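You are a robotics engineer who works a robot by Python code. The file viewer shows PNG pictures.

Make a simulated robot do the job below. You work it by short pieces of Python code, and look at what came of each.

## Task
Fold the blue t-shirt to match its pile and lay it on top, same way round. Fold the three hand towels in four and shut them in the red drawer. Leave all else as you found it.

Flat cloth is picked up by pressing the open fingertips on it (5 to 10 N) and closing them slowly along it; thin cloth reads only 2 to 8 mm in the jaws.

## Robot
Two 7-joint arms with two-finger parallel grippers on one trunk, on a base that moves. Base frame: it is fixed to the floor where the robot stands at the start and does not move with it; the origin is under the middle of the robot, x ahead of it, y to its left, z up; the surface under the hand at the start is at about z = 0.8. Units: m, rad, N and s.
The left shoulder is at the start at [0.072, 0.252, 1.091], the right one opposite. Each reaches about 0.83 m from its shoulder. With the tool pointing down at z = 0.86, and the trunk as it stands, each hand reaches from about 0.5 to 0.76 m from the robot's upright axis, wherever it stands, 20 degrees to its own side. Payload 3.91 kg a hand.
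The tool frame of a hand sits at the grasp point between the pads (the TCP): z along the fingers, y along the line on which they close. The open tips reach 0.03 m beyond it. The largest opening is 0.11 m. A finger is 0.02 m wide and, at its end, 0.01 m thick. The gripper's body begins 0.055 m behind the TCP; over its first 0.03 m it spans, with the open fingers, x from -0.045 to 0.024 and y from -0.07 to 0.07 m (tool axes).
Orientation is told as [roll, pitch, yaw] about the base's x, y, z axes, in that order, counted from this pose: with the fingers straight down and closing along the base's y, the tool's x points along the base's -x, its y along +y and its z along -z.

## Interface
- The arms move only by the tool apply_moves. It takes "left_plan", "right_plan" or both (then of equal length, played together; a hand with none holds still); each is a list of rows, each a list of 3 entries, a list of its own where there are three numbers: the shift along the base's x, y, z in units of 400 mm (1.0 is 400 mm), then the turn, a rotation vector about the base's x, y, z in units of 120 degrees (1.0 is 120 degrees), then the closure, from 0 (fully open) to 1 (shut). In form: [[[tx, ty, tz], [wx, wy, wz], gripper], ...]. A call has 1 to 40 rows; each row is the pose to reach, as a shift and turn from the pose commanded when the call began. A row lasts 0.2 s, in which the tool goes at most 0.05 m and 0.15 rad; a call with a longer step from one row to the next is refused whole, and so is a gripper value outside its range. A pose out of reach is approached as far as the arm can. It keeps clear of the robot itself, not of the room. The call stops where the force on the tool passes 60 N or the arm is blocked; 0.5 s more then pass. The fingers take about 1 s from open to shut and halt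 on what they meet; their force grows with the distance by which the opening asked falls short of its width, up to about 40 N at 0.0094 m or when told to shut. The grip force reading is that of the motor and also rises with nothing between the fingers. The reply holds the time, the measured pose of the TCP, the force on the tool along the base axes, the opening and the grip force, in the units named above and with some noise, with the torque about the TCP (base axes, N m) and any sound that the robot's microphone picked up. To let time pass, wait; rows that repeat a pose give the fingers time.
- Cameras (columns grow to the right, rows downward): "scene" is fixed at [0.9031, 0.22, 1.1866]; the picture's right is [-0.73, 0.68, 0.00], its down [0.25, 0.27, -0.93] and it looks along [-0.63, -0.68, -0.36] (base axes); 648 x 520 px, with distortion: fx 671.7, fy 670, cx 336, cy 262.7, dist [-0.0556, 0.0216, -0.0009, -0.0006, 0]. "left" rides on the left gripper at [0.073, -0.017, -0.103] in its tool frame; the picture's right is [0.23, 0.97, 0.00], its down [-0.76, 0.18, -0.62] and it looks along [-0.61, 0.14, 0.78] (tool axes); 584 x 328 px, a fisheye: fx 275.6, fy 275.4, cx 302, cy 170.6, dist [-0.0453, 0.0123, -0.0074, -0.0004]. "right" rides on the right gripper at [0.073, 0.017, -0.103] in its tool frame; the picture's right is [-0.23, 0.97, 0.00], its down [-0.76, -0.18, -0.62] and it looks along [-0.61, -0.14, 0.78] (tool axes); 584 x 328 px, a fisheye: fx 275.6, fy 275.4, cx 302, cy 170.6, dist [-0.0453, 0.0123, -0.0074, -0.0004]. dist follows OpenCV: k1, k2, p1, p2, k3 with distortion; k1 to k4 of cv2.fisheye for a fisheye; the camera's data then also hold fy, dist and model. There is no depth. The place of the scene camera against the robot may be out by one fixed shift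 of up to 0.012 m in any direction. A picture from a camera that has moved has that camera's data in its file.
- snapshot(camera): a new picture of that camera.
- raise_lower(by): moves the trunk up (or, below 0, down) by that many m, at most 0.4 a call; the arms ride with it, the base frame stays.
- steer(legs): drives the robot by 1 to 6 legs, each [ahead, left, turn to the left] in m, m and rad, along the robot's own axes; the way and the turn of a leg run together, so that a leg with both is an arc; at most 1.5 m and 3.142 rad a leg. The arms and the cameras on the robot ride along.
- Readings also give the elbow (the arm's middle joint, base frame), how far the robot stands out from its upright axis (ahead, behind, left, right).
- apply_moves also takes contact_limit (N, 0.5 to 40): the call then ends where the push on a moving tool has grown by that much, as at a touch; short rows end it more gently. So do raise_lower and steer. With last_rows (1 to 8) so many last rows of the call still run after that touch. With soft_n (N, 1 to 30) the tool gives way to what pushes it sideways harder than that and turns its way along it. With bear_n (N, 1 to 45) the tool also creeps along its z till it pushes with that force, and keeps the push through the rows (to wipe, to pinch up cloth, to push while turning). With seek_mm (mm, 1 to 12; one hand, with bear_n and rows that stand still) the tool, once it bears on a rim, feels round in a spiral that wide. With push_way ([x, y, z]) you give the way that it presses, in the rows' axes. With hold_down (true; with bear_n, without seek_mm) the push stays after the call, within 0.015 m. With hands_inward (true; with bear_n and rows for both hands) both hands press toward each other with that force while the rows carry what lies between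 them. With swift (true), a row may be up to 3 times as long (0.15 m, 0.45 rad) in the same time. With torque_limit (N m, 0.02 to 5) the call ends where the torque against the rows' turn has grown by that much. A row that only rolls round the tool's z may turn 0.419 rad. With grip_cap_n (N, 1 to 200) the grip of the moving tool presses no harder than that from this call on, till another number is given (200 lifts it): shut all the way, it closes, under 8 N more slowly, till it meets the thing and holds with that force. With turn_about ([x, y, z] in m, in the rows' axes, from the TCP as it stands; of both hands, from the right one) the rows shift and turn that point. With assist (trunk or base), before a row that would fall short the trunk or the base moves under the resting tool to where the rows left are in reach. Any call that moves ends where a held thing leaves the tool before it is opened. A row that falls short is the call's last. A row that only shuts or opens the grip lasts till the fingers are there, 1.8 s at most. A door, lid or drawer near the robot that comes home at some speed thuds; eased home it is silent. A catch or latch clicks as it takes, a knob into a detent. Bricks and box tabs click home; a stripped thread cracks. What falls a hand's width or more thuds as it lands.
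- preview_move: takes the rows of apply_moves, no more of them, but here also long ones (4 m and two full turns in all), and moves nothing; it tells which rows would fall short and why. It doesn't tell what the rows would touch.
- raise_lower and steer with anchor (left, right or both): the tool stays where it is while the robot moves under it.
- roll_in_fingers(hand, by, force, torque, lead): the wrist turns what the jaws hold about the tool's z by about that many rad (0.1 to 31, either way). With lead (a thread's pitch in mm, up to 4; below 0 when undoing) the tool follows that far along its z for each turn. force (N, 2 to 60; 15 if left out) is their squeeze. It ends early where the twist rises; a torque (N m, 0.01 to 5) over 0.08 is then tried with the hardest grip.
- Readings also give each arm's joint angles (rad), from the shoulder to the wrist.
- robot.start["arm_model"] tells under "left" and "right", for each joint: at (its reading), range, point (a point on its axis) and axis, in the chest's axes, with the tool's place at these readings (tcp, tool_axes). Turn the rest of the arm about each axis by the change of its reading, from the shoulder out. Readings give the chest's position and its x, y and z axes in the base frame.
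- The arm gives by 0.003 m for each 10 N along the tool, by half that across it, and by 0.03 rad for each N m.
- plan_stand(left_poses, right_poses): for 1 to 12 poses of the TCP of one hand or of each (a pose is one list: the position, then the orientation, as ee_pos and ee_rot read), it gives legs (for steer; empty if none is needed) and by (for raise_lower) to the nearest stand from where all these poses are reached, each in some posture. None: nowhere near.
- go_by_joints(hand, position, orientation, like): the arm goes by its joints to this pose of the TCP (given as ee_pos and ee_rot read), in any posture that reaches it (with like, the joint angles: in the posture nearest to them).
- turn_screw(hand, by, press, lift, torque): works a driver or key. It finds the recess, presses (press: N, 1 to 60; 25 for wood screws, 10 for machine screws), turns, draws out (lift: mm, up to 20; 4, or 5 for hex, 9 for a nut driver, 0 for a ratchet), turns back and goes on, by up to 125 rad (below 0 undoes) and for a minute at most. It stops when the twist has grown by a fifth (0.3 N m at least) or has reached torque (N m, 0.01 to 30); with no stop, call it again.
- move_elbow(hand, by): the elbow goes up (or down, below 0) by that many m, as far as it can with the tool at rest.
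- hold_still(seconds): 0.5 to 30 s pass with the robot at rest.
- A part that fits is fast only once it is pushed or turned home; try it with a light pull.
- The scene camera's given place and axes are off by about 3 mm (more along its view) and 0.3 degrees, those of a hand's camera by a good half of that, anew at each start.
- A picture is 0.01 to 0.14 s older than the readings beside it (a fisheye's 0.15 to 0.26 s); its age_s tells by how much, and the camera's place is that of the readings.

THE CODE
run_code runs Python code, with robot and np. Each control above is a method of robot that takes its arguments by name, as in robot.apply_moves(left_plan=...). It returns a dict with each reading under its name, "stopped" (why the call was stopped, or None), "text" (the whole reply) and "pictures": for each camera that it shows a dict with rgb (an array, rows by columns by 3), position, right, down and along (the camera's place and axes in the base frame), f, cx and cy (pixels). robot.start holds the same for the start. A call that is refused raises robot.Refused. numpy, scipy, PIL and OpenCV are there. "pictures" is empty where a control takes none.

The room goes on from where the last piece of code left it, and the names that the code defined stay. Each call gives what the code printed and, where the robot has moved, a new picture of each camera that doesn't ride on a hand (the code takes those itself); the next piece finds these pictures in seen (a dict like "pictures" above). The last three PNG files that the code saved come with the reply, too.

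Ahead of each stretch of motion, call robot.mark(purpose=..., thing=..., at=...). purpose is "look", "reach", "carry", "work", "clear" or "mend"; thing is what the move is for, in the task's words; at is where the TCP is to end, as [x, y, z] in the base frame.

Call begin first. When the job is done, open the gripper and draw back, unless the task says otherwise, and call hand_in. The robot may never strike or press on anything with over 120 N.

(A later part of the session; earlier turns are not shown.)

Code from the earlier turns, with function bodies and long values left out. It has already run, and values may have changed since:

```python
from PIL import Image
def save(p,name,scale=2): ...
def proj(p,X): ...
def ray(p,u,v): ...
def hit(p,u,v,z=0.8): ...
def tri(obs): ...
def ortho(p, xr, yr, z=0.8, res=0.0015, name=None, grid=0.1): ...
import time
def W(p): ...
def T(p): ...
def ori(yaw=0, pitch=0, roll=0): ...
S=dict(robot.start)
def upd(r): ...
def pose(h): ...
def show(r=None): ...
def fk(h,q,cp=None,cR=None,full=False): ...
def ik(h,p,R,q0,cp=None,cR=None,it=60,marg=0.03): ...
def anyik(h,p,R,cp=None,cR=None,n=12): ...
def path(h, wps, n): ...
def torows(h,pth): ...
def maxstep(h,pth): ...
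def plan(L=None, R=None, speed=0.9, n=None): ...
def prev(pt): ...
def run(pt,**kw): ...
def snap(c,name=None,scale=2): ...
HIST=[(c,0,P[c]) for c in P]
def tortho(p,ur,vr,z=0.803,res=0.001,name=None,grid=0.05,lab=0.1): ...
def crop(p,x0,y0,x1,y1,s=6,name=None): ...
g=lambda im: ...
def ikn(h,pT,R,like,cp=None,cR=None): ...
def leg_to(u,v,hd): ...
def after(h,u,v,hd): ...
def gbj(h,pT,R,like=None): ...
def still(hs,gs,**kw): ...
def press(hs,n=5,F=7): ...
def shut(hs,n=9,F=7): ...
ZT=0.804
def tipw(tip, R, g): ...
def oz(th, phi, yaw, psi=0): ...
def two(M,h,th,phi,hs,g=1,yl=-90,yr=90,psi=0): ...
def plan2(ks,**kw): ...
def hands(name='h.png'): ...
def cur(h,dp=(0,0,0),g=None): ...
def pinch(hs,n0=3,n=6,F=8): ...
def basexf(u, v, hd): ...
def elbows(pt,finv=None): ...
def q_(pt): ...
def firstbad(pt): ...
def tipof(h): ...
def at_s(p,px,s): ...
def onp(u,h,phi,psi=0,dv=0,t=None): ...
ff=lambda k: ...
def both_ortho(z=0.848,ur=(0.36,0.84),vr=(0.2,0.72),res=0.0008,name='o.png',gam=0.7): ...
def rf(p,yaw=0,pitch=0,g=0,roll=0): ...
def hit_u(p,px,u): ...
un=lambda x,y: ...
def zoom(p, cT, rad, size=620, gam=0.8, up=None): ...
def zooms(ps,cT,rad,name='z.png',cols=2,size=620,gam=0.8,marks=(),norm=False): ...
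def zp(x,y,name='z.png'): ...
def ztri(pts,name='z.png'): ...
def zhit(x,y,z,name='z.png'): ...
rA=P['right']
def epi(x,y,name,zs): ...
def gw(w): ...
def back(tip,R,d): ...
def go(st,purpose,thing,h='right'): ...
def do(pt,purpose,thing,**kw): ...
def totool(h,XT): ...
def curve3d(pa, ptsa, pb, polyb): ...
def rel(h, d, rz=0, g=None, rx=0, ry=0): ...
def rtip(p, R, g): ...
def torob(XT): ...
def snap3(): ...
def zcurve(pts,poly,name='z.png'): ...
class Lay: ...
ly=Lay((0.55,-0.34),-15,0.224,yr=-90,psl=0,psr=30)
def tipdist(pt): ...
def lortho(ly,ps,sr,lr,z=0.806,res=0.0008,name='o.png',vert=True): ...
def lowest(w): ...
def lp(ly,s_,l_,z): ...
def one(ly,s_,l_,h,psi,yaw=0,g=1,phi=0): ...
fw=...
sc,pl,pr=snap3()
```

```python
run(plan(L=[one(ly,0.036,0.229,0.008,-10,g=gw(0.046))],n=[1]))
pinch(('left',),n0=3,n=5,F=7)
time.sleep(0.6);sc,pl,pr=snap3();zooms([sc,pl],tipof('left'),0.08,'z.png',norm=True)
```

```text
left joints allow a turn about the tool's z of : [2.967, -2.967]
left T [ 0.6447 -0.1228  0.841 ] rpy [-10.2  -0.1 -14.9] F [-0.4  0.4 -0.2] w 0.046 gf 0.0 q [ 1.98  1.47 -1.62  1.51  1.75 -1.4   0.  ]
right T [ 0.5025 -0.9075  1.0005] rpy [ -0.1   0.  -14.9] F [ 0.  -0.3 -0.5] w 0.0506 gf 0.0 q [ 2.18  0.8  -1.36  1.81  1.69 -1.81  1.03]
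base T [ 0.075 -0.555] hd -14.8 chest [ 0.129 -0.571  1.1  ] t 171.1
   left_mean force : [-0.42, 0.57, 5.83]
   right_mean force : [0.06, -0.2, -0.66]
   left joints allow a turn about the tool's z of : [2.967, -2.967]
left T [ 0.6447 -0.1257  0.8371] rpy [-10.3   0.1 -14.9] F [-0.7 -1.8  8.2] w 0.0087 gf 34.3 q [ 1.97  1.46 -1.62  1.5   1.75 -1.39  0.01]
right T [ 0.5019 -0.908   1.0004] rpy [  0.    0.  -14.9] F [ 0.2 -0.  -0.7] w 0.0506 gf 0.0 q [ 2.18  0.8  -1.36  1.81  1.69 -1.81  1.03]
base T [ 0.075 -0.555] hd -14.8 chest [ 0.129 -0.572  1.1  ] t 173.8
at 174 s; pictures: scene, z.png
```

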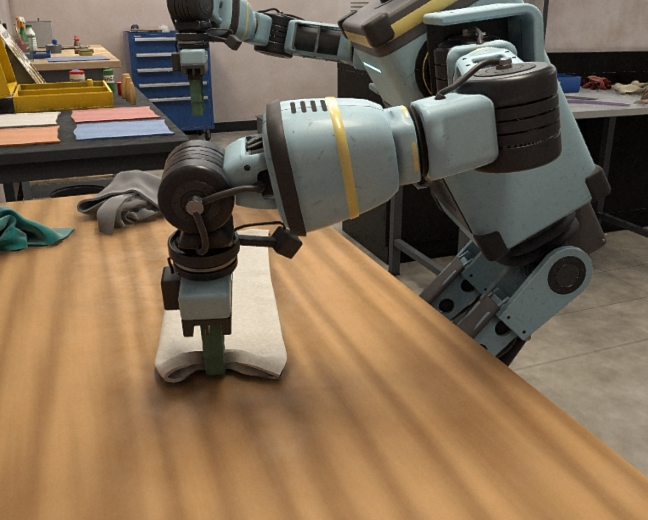

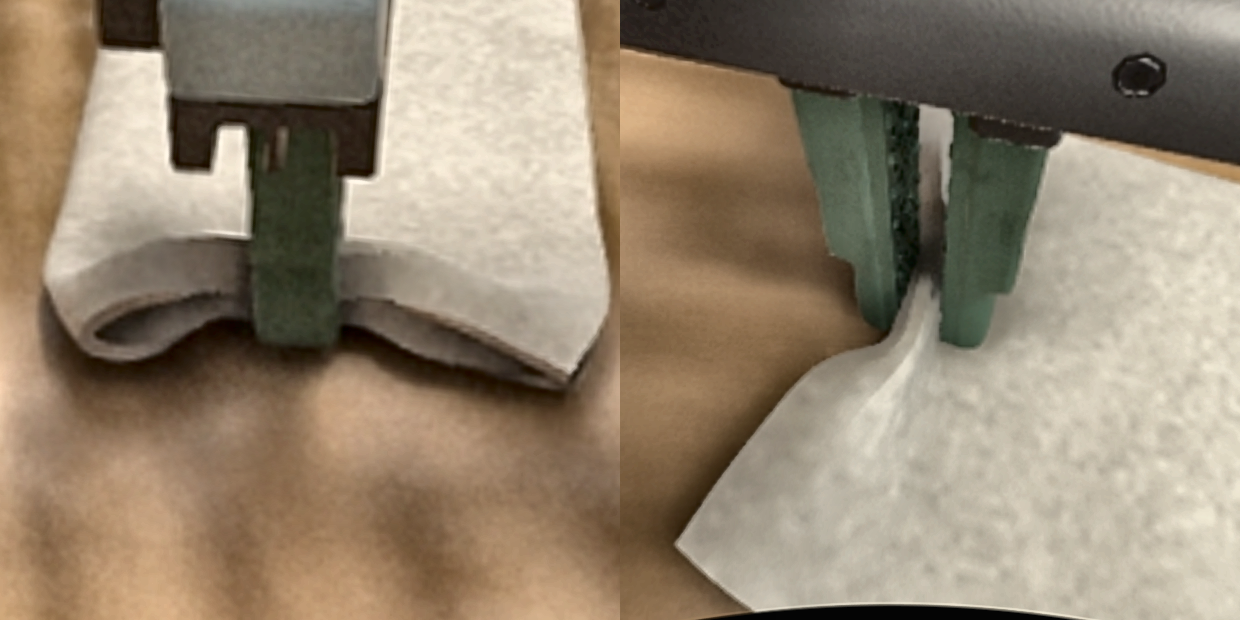

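```python
fw=[one(ly,0.036,0.205,0.06,-8),one(ly,0.038,0.12,0.145,2),one(ly,0.041,0.0,0.175,14),one(ly,0.044,-0.115,0.135,26),one(ly,0.046,-0.18,0.075,33),one(ly,0.046,-0.20,0.045,36)]
do(plan(L=fw,speed=0.6),'work','beige hand towel')
sc,pl,pr=snap3();hands();lortho(ly,[sc,pl,pr],(-0.1,0.2),(-0.35,0.15),res=0.0007,z=0.81)
```

```text
left joints allow a turn about the tool's z of : [4.363, -1.571]
left T [ 0.5377 -0.5608  0.8695] rpy [ 36.    0.1 -14.7] F [-0.1  0.2 -0.1] w 0.0071 gf 27.9 q [ 2.31  0.16 -2.03  1.75  1.68 -1.75  1.51]
right T [ 0.5027 -0.9078  1.0017] rpy [ -0.1   0.  -14.9] F [ 0.3  0.2 -0.7] w 0.0506 gf 0.0 q [ 2.17  0.8  -1.38  1.82  1.68 -1.8   1.03]
base T [ 0.075 -0.555] hd -14.8 chest [ 0.128 -0.571  1.104] t 178.2
at 178 s; pictures: scene, h.png, o.png
```

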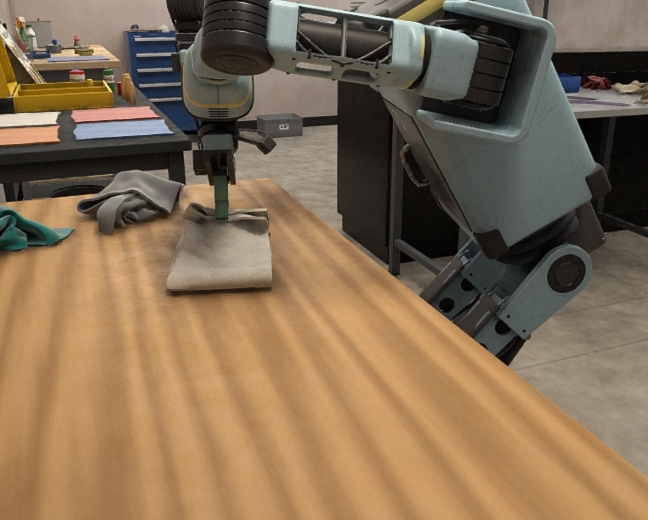

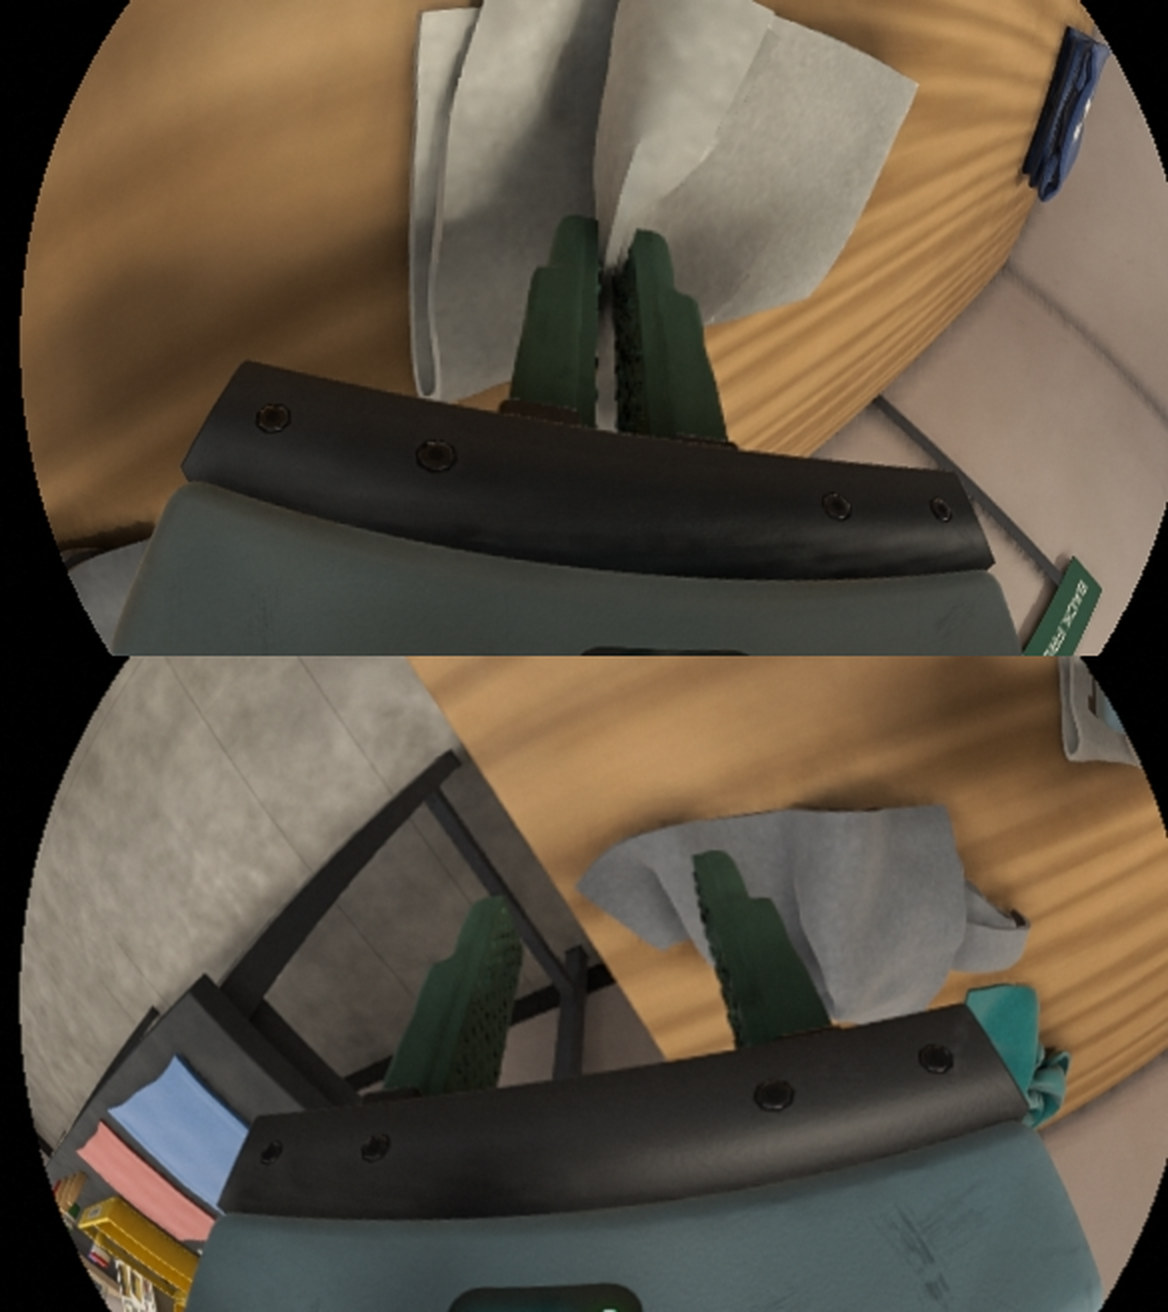

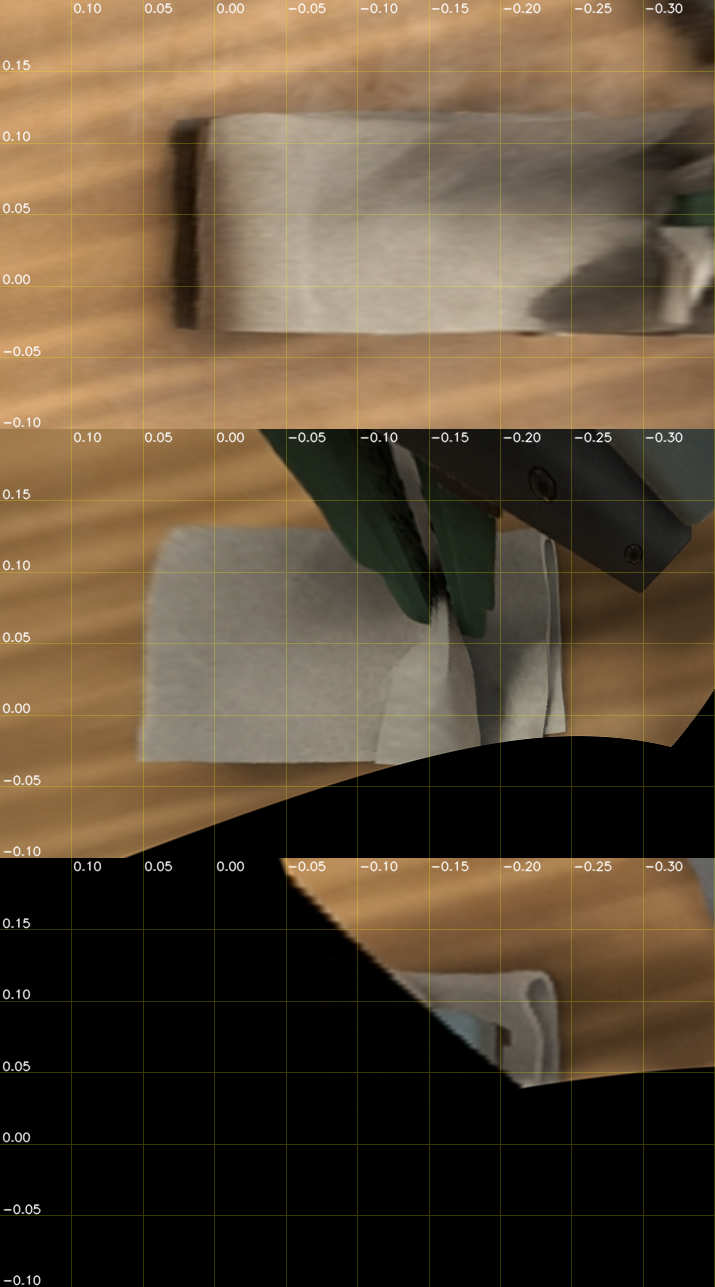

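```python
w=one(ly,0.046,-0.208,0.030,40);print(lowest(w))
do(plan(L=[w],n=[2]),'work','beige hand towel')
robot.mark(purpose='clear',thing='beige hand towel',at=list(S['left_ee_pos']))
still(('left',),{'left':[gw(0.03)]})
time.sleep(0.8);sc,pl,pr=snap3();zooms([sc,pl],tipof('left'),0.1,'z.png',norm=True);save(pl,'left.png')
```

```text
0.853
   left joints allow a turn about the tool's z of : [4.363, -1.571]
left T [ 0.5356 -0.5709  0.8567] rpy [ 40.1  -0.2 -15.3] F [-0.2  0.2 -0.2] w 0.0071 gf 27.7 q [ 2.28  0.09 -2.05  1.68  1.67 -1.79  1.52]
right T [ 0.5027 -0.9076  1.0007] rpy [ -0.1   0.  -14.9] F [ 0.3  0.  -0.4] w 0.0506 gf 0.0 q [ 2.17  0.8  -1.38  1.82  1.68 -1.8   1.03]
base T [ 0.075 -0.555] hd -14.8 chest [ 0.129 -0.571  1.104] t 179.2
   left_mean force : [-0.2, 0.14, 0.06]
   right_mean force : [0.36, -0.02, -0.5]
   left joints allow a turn about the tool's z of : [4.363, -1.571]
left T [ 0.5357 -0.571   0.8564] rpy [ 40.1  -0.2 -15.3] F [-0.2 -0.1  0.1] w 0.0301 gf 0.0 q [ 2.28  0.09 -2.05  1.68  1.67 -1.79  1.52]
right T [ 0.5027 -0.9077  1.0006] rpy [ -0.1   0.  -14.9] F [ 0.4  0.  -0.6] w 0.0506 gf 0.1 q [ 2.17  0.8  -1.38  1.82  1.68 -1.8   1.03]
base T [ 0.075 -0.555] hd -14.8 chest [ 0.129 -0.571  1.104] t 179.8
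at 180 s; pictures: scene, z.png, left.png
```

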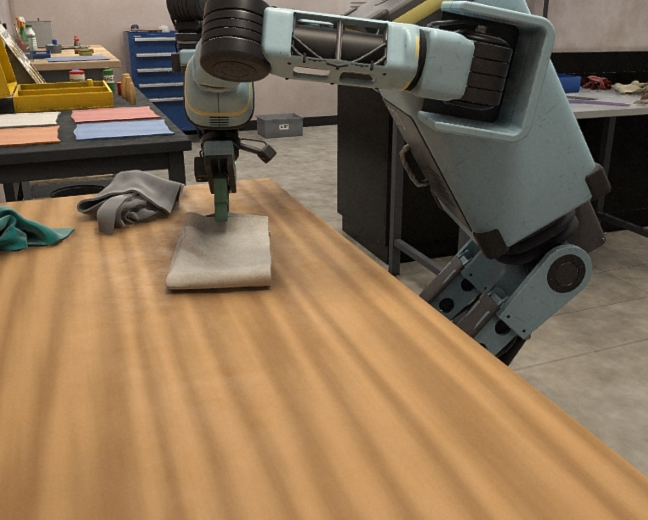

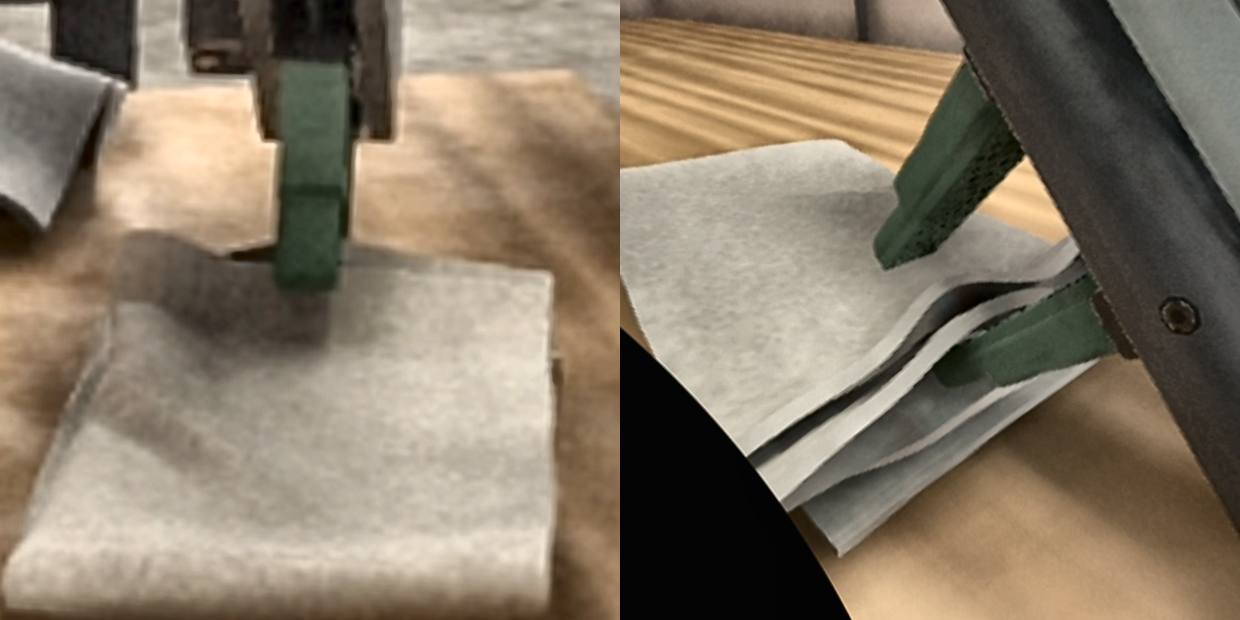

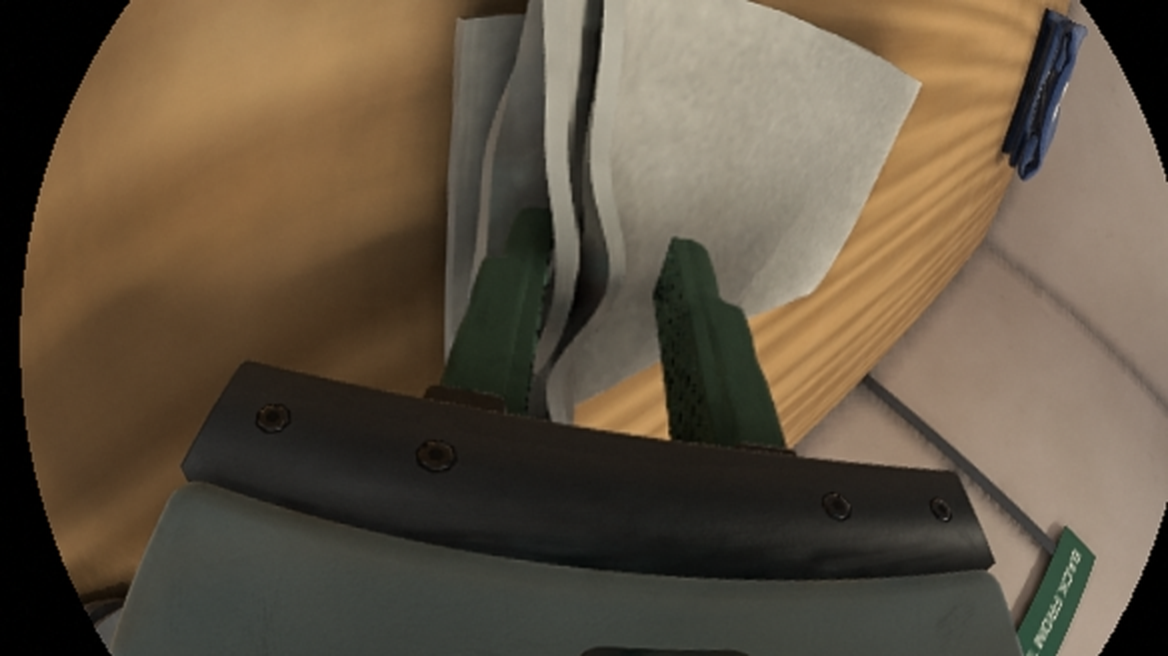

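```python
lortho(Lay((0,0),0,0),[pr,rA],(0.5,0.7),(-1.02,-0.78),res=0.0004,z=0.806,vert=False)
Lw=[one(ly,0.046,-0.245,0.045,38,g=gw(0.034)),one(ly,0.02,-0.20,0.16,15,g=gw(0.05)),(lp(ly,-0.02,-0.10,1.02),ori(-25),gw(0.06))]
Rw=[([0.51,-0.925,0.99],ori(-5),gw(0.05)),([0.54,-0.935,0.94],ori(10),gw(0.045)),([0.565,-0.94,0.885],ori(25),gw(0.04))]
if do(plan(L=Lw,R=Rw,speed=0.8),'reach','grey hand towel'):
    sc,pl,pr=snap3();hands();lortho(ly,[sc,pl],(-0.1,0.2),(-0.35,0.15),res=0.0007,z=0.815,name='o2.png',vert=False)
```

```text
left joints allow a turn about the tool's z of : [4.189, -1.92]
   right joints allow a turn about the tool's z of : [2.793, -3.142]
left T [ 0.5044 -0.4322  1.0197] rpy [  0.1  -0.2 -25.2] F [-0.2  0.2 -0.1] w 0.0603 gf 0.1 q [ 2.53  0.99 -1.66  2.25  1.92 -1.63  1.08]
right T [ 0.5656 -0.9405  0.8846] rpy [ 0.   0.2 25.1] F [ 0.3  0.3 -0.7] w 0.0416 gf 0.0 q [ 1.97  0.72 -1.45  1.55  1.48 -1.61  0.12]
base T [ 0.075 -0.555] hd -14.8 chest [ 0.128 -0.571  1.105] t 182.1
at 182 s; pictures: scene, o.png, h.png, o2.png
```

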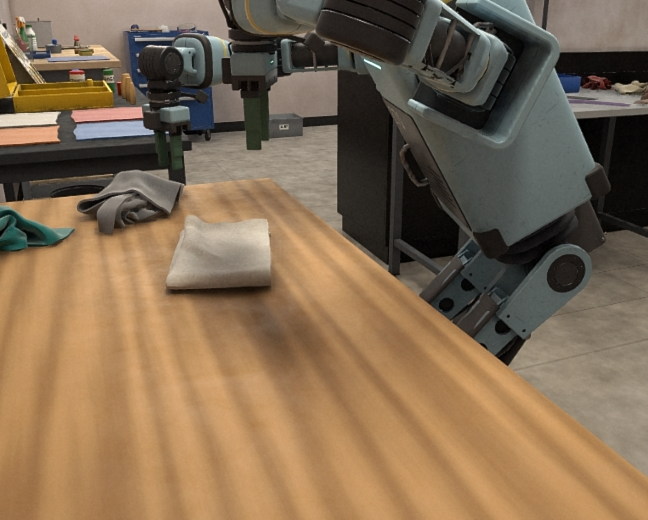

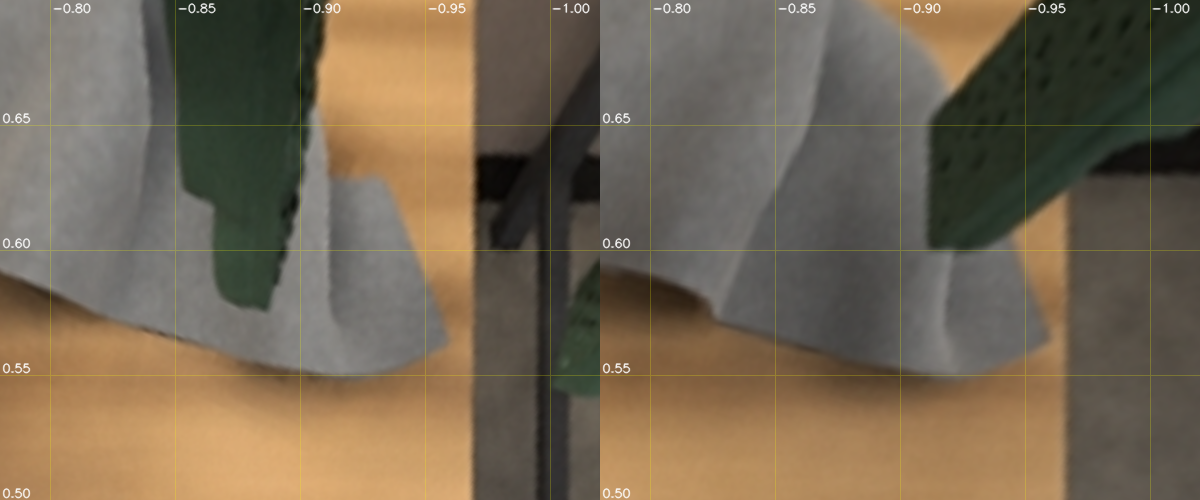

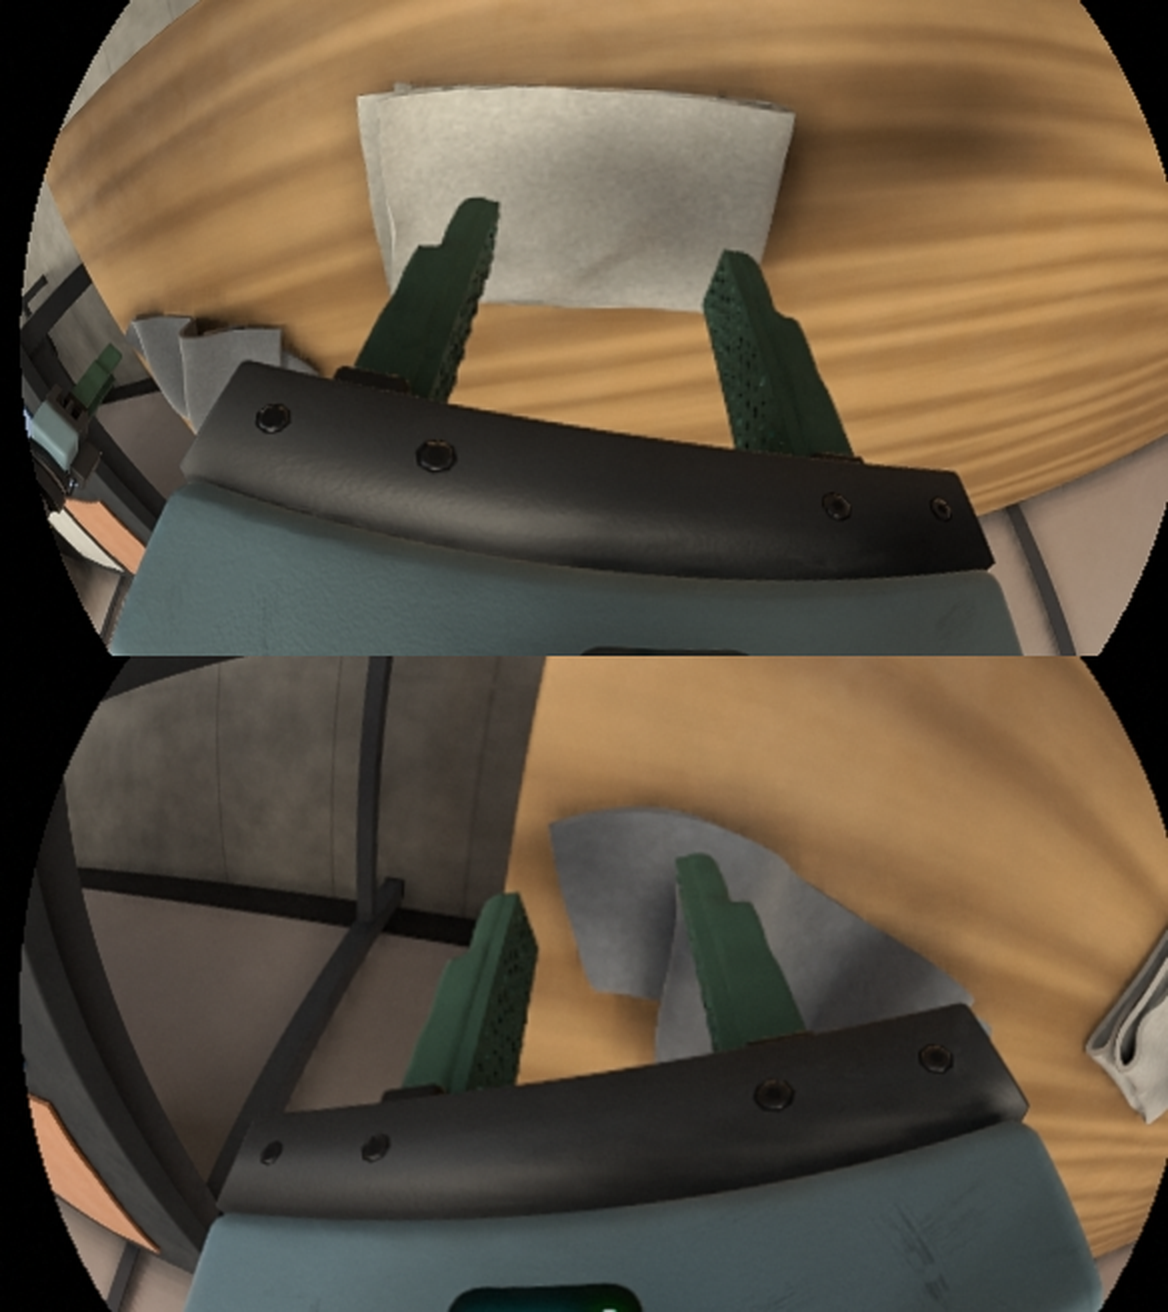

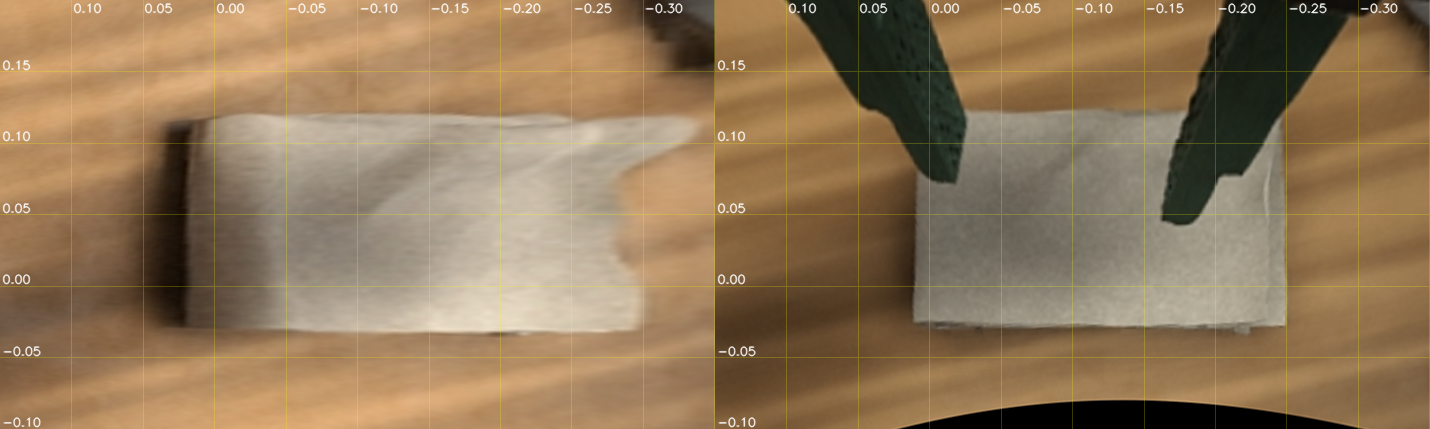

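```python
print(T(hit(pr,275,84,0.806)).round(4),T(hit(pr,296,167,0.806)).round(4))
G2=T(hit(pr,275,84,0.806));hd_=20.5;e1=np.array([np.cos(np.radians(hd_)),np.sin(np.radians(hd_)),0]);e2=np.array([-e1[1],e1[0],0])
tR=G2+0.016*e1+0.012*e2;tR[2]=ZT+0.009
do(plan(R=[tipw(tR,oz(hd_,0,0,4),gw(0.04))],n=[3]),'reach','grey hand towel')
pinch(('right',),n0=3,n=5,F=7)
time.sleep(0.5);snap('right','right.png')
```

```text
[ 0.5626 -0.959   0.806 ] [ 0.6314 -0.9302  0.806 ]
   right joints allow a turn about the tool's z of : [2.793, -3.142]
left T [ 0.5042 -0.4321  1.02  ] rpy [  0.1  -0.2 -25.2] F [-0.2  0.  -0.1] w 0.0603 gf 0.2 q [ 2.54  0.99 -1.66  2.25  1.93 -1.64  1.08]
right T [ 0.5729 -0.9429  0.8426] rpy [ 4.1 -0.1 20.2] F [ 0.1 -0.2 -0.5] w 0.0398 gf 0.0 q [ 1.92  0.7  -1.48  1.45  1.51 -1.52  0.13]
base T [ 0.075 -0.555] hd -14.8 chest [ 0.129 -0.571  1.103] t 184.2
   left_mean force : [-0.3, 0.07, -0.14]
   right_mean force : [0.04, 0.45, 5.91]
   right joints allow a turn about the tool's z of : [2.793, -3.142]
left T [ 0.504  -0.4315  1.0205] rpy [  0.1  -0.3 -25.1] F [-0.3 -0.  -0.2] w 0.0603 gf 0.0 q [ 2.54  0.99 -1.66  2.25  1.93 -1.64  1.08]
right T [ 0.573  -0.9423  0.8363] rpy [ 4.3 -0.2 20.3] F [-0.1  0.6  7.4] w 0.0046 gf 40.1 q [ 1.91  0.7  -1.47  1.45  1.5  -1.51  0.13]
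base T [ 0.075 -0.555] hd -14.8 chest [ 0.128 -0.571  1.104] t 187.6
at 188 s; pictures: scene, right.png
```

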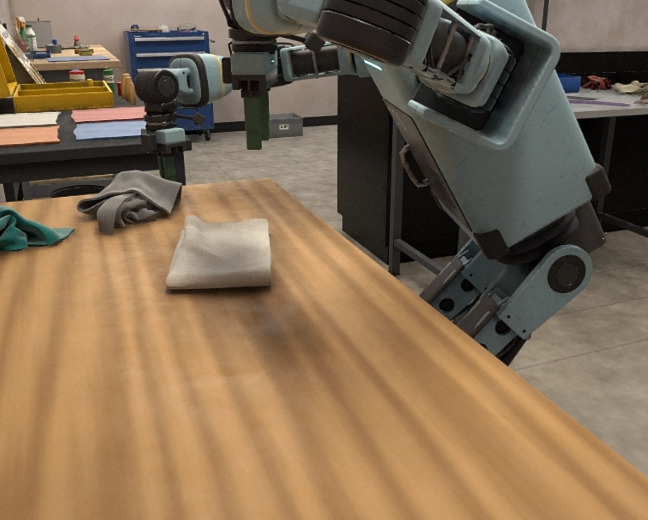

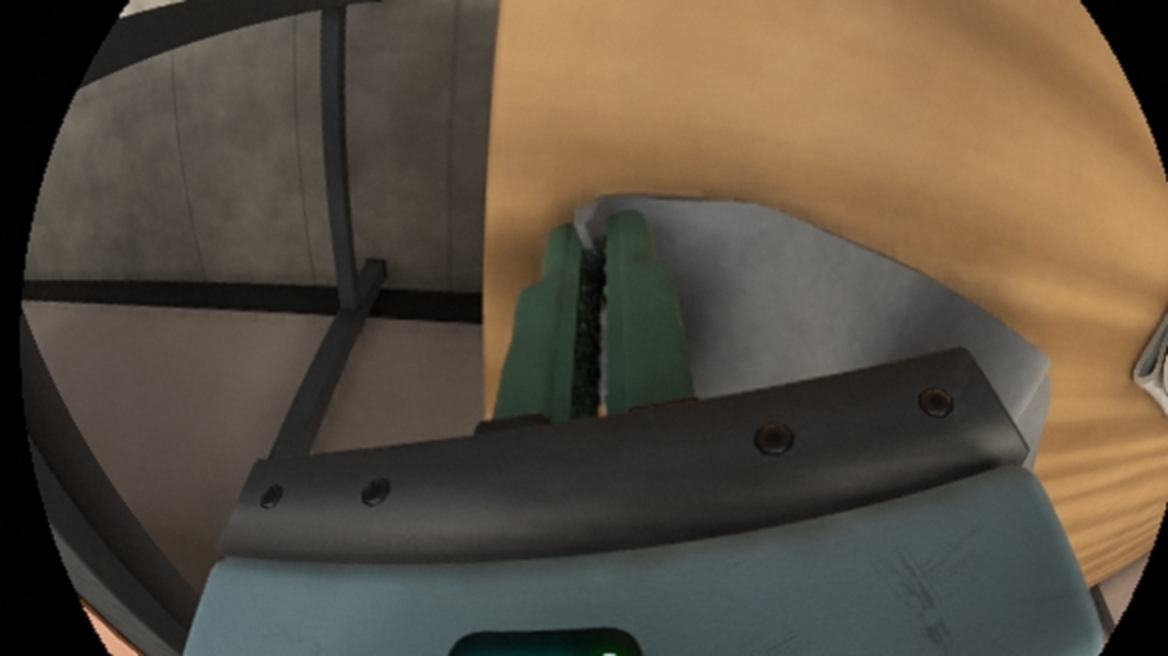

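```python
print(torob(tipof('right')))
Rw=[rtip([0.59,-0.235,0.90],oz(0,3,42),1),rtip([0.61,-0.19,1.12],oz(0,25,70),1),rtip([0.62,-0.15,1.355],oz(0,52,90),1)]
Lw=[rtip([0.43,0.20,1.0],oz(-20,12,0),gw(0.06)),rtip([0.47,0.14,1.0],oz(-40,40,0),gw(0.06)),rtip([0.50,0.10,1.0],oz(-55,62,0),gw(0.06))]
if do(plan(L=Lw,R=Rw,speed=0.6),'work','grey hand towel'):
    time.sleep(3);sc,pl,pr=snap3();hands();tR=tipof('right');zooms([sc,pl],[tR[0],tR[1],1.02],0.25,'z.png',size=680,norm=True)
```

```text
[ 0.57876046 -0.24510981  0.80638447]
   left joints allow a turn about the tool's z of : [4.887, -2.618]
   right joints allow a turn about the tool's z of : [3.84, -2.269]
left T [ 0.5755 -0.5622  1.0134] rpy [ -0.2 -61.8 -69.6] F [-0.1 -0.1 -0.5] w 0.0603 gf 0.0 q [ 2.14  1.1  -1.59  2.3   1.19 -0.55  0.48]
right T [ 0.6133 -0.8526  1.3701] rpy [-52.    0.2  75.1] F [ 0.4 -0.  -1.3] w 0.0039 gf 40.0 q [ 2.74  0.39 -1.27  1.26  1.27 -1.68 -0.75]
base T [ 0.075 -0.555] hd -14.8 chest [ 0.129 -0.571  1.104] t 192.5
at 196 s; pictures: scene, h.png, z.png
```

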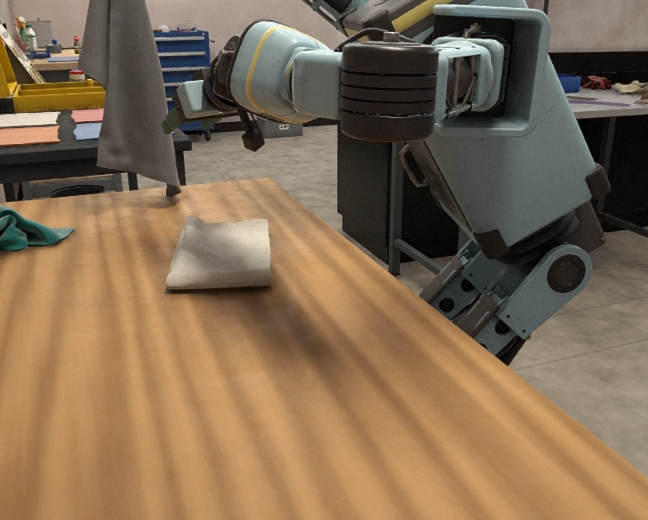

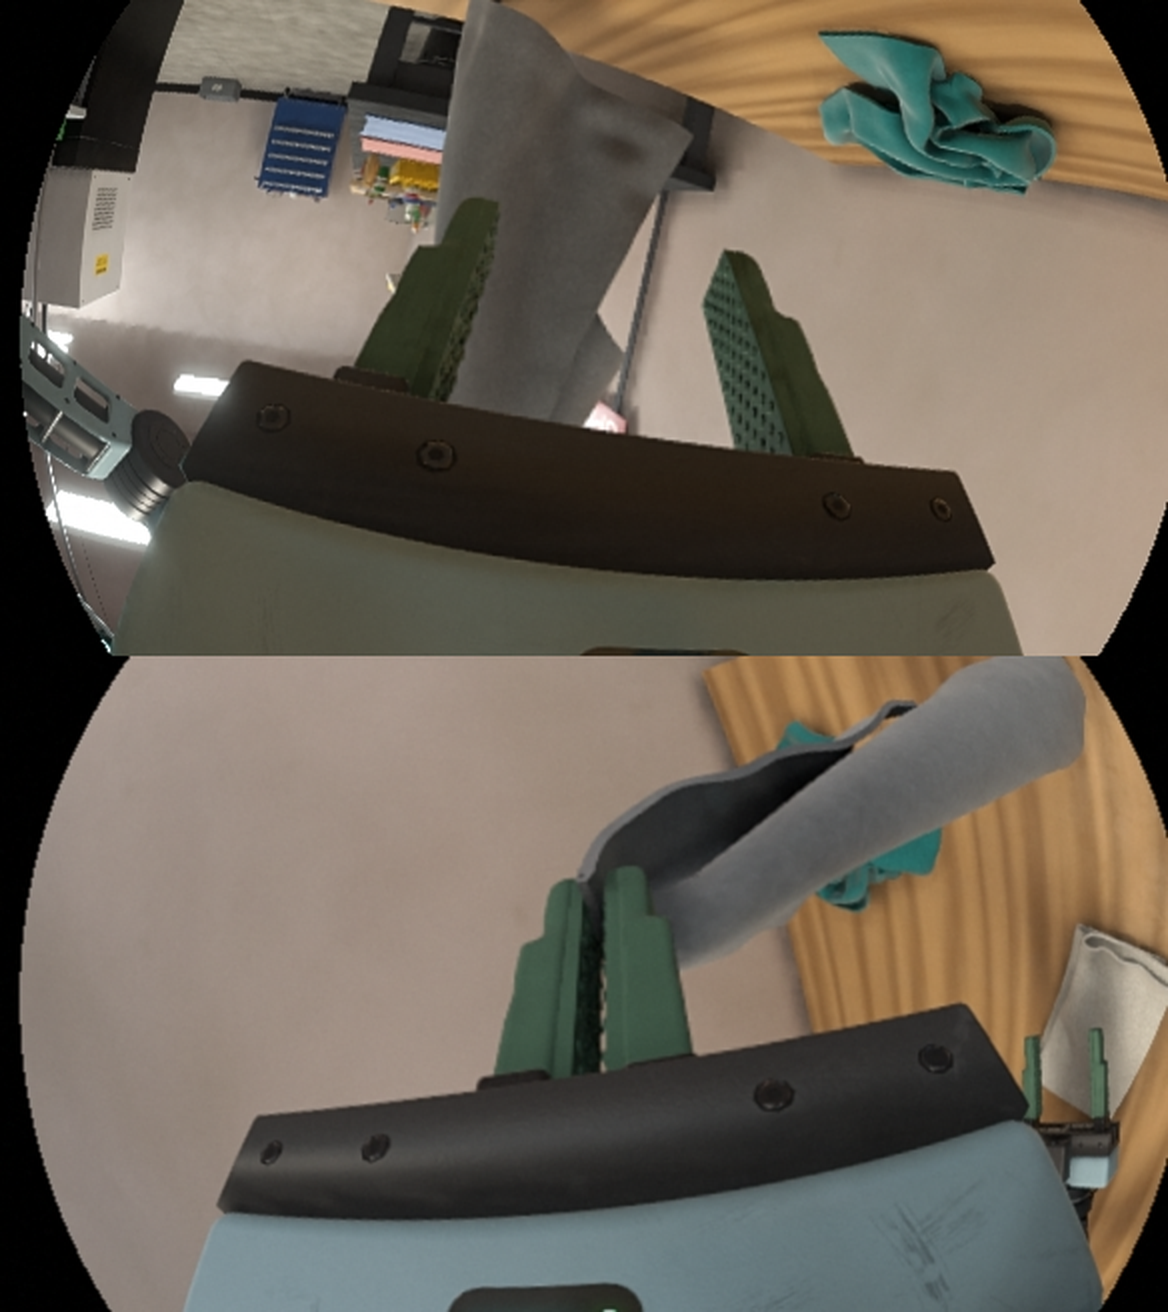

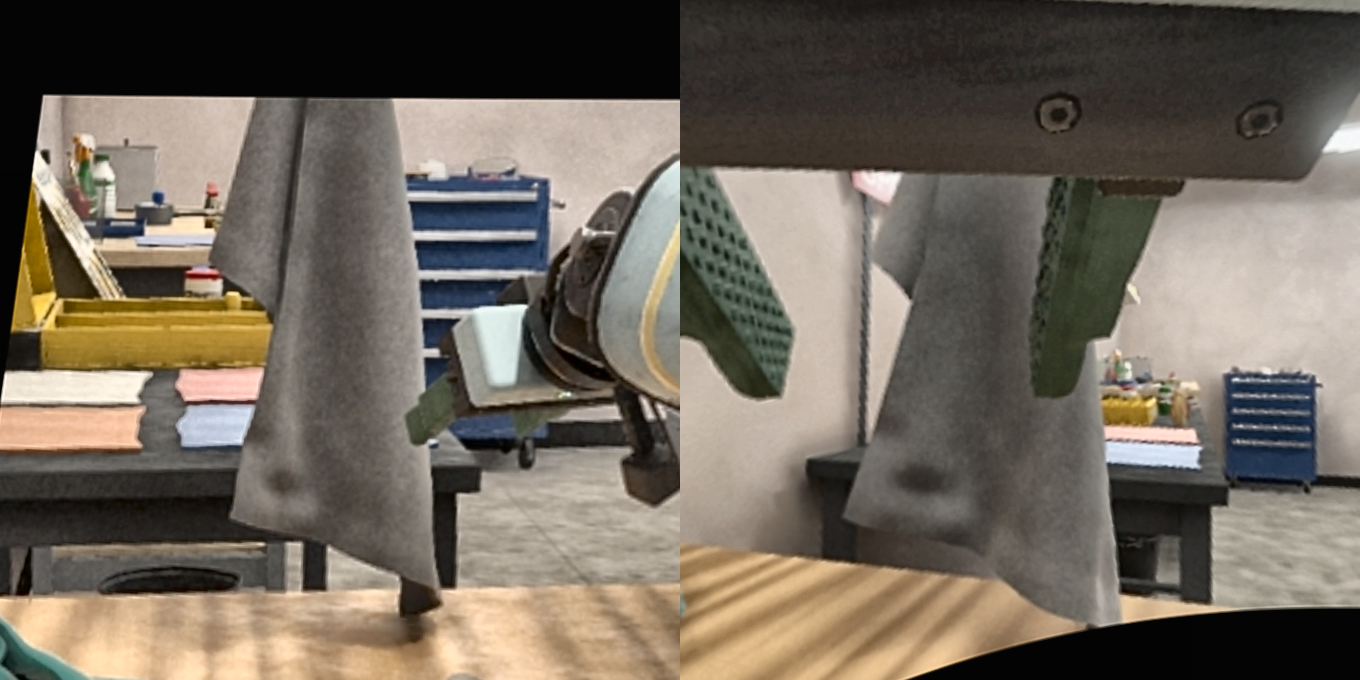

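```python
D,e=ztri([(231,518),(843,518)]);print('D',D,e,'rob',torob(D).round(3))
print('B',ztri([(209,266),(874,258)]))
for o in zcurve([(260,527),(290,537),(320,548),(380,568),(438,590)],[(843,518),(900,530),(985,556),(1030,600),(1090,625),(1120,620)]):print(o)
print(tipof('right'),zhit(415,632,0.802))
```

```text
D [ 0.7202 -0.7633  0.908 ] [0.0003, 0.0003] rob [ 0.677 -0.036  0.908]
B (array([ 0.7328, -0.8169,  1.0782]), [0.0002, 0.0002])
(array([ 0.6989, -0.7909,  0.8955]), np.float64(0.1))
(array([ 0.6763, -0.8117,  0.8832]), np.float64(0.1))
(array([ 0.653 , -0.8319,  0.8699]), np.float64(0.1))
(array([ 0.6136, -0.7904,  0.8642]), np.float64(0.1))
(array([ 0.5653, -0.8349,  0.8357]), np.float64(0.0))
[ 0.63614455 -0.858758    1.35164044] [ 0.5812 -0.843   0.802 ]
at 196 s; pictures: none, as the robot has not moved
```

```python
hdg=-104;dirn=np.array([np.cos(np.radians(hdg)),np.sin(np.radians(hdg)),0])
tg=D+0.027*dirn+np.array([-0.007,0.0,0.012])
oL=oz(hdg,72,0)
Lw=[tipw(back(tg,oL,0.13),oz(-95,69,0),gw(0.055)),tipw(back(tg,oL,0.06),oL,gw(0.055))]
print(firstbad(plan(L=Lw+[tipw(tg,oL,gw(0.05))])))
if do(plan(L=Lw,speed=0.8),'reach','grey hand towel'):
    sc,pl,pr=snap3();save(pl,'left.png');zooms([sc,pl,pr],D,0.08,'z.png',size=450,cols=3,marks=[D,tg])
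```

```text
ok
   left joints allow a turn about the tool's z of : [1.745, -4.538]
left T [ 0.7264 -0.7062  0.9478] rpy [  -0.   -71.9 -104.1] F [-0.2  0.  -0.5] w 0.0543 gf 0.1 q [ 1.8   0.32 -1.2   0.91  2.38 -1.08 -1.36]
right T [ 0.613  -0.8517  1.3709] rpy [-52.    0.2  75.1] F [ 0.3  0.  -1.2] w 0.0039 gf 40.3 q [ 2.74  0.39 -1.27  1.26  1.27 -1.68 -0.75]
base T [ 0.075 -0.555] hd -14.8 chest [ 0.129 -0.571  1.104] t 200.0
at 200 s; pictures: scene, left.png, z.png
```

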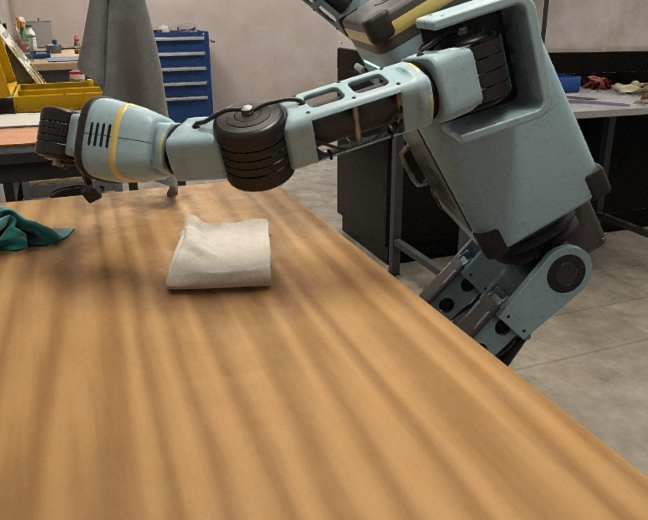

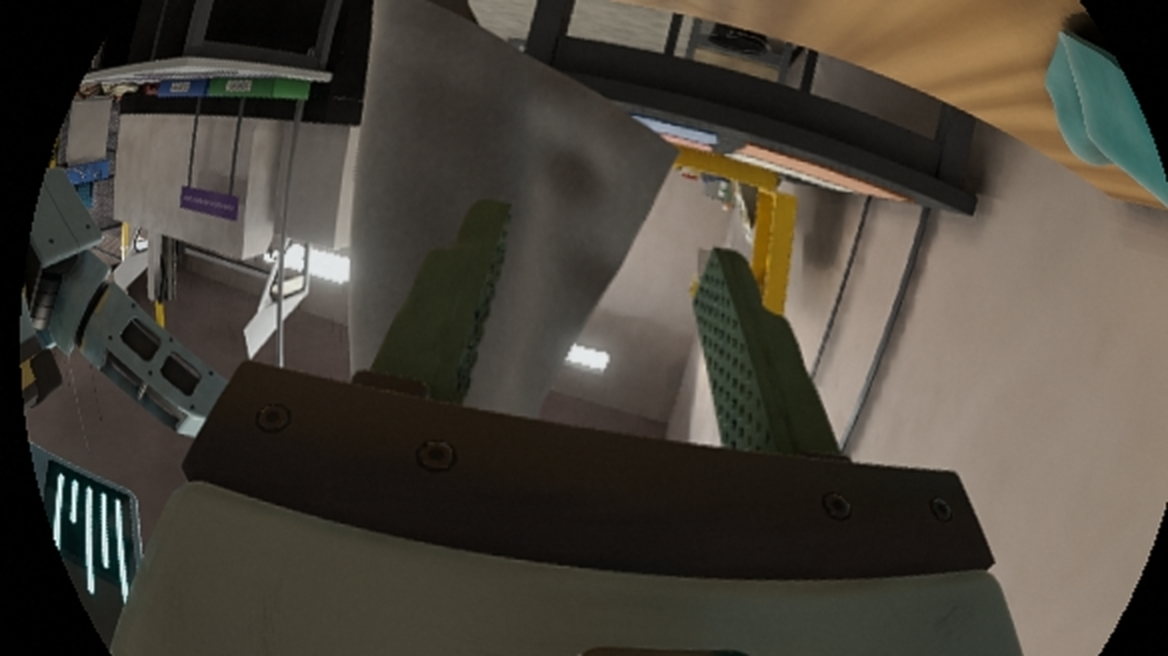

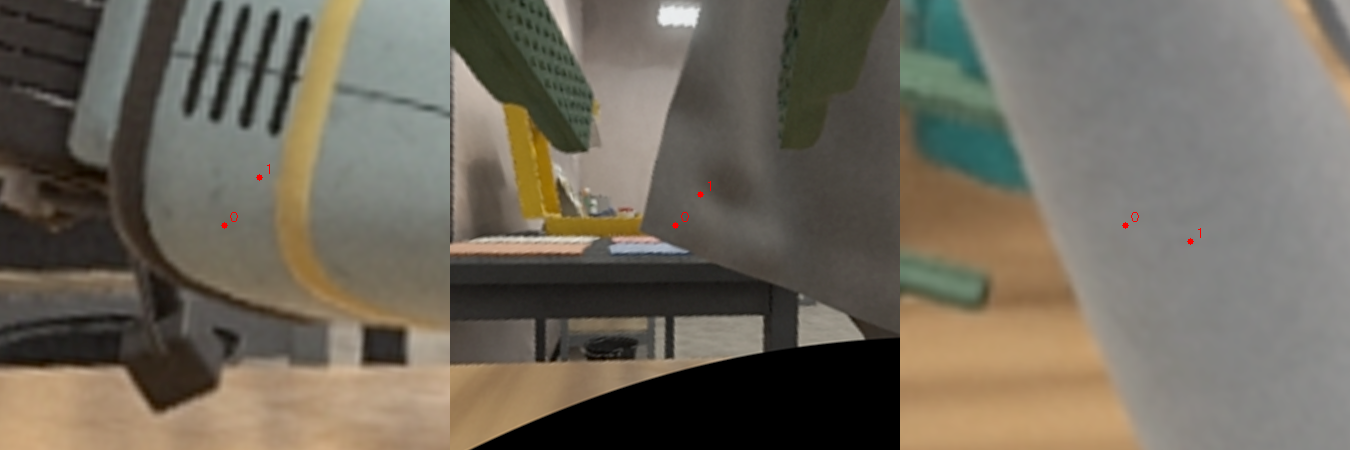

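```python
l_prev=[p_ for c_,t_,p_ in HIST if c_=='left' and abs(t_-192.5)<0.1][0]; s_prev=[p_ for c_,t_,p_ in HIST if c_=='scene' and abs(t_-192.5)<0.1][0]
time.sleep(2);pl=snap('left')
zooms([s_prev,l_prev,pl],D,0.07,'z.png',size=450,cols=3,norm=True)
```

```text
at 201 s; pictures: z.png
```

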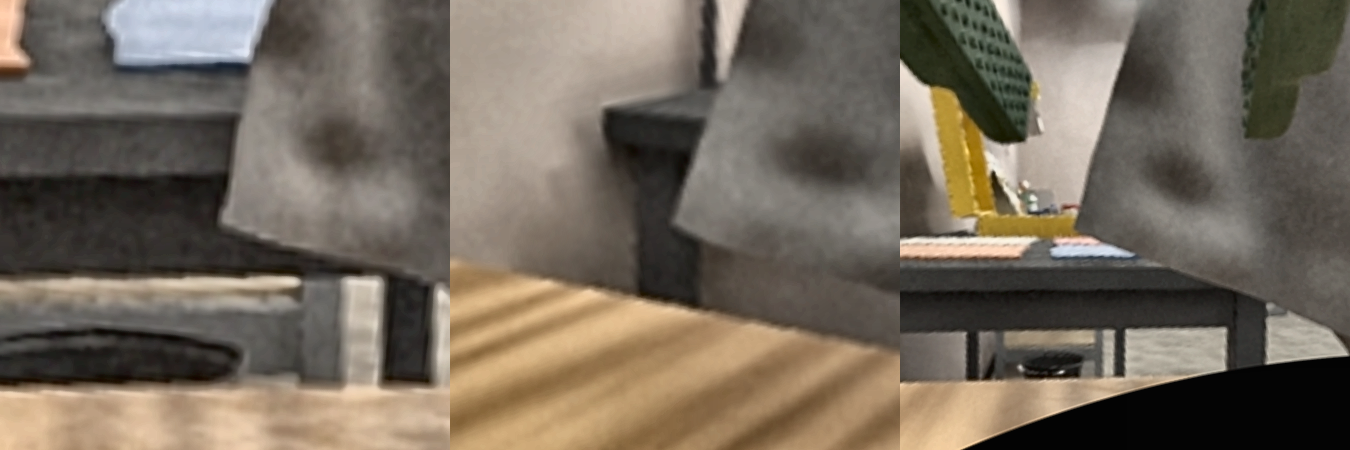

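```python
print(ztri([(220,224),(673,224),(1075,231)]),ztri([(673,224),(1075,231)]),ztri([(220,224),(1075,231)]))
print('spot',ztri([(335,143),(830,155),(1180,175)]),ztri([(335,143),(830,155)]),ztri([(830,155),(1180,175)]))
print(totool('left',D))
pr=snap('right');r_prev=[p_ for c_,t_,p_ in HIST if c_=='right' and abs(t_-192.5)<0.1][0]
Image.fromarray(np.vstack([crop(r_prev,330,0,570,140,4),crop(pr,330,0,570,140,4)])).save('c.png')
```

```text
(array([ 0.7282, -0.7745,  0.9054]), [0.0069, 0.0006, 0.0071]) (array([ 0.7345, -0.7835,  0.9038]), [0.0017, 0.0017]) (array([ 0.7283, -0.7724,  0.906 ]), [0.007, 0.007])
spot (array([ 0.6884, -0.8088,  0.9259]), [0.0054, 0.001, 0.0045]) (array([ 0.6838, -0.7971,  0.9278]), [0.0007, 0.0007]) (array([ 0.6918, -0.813 ,  0.926 ]), [0.0009, 0.0009])
[0.02016788 0.00788085 0.06642367]
at 201 s; pictures: c.png
```

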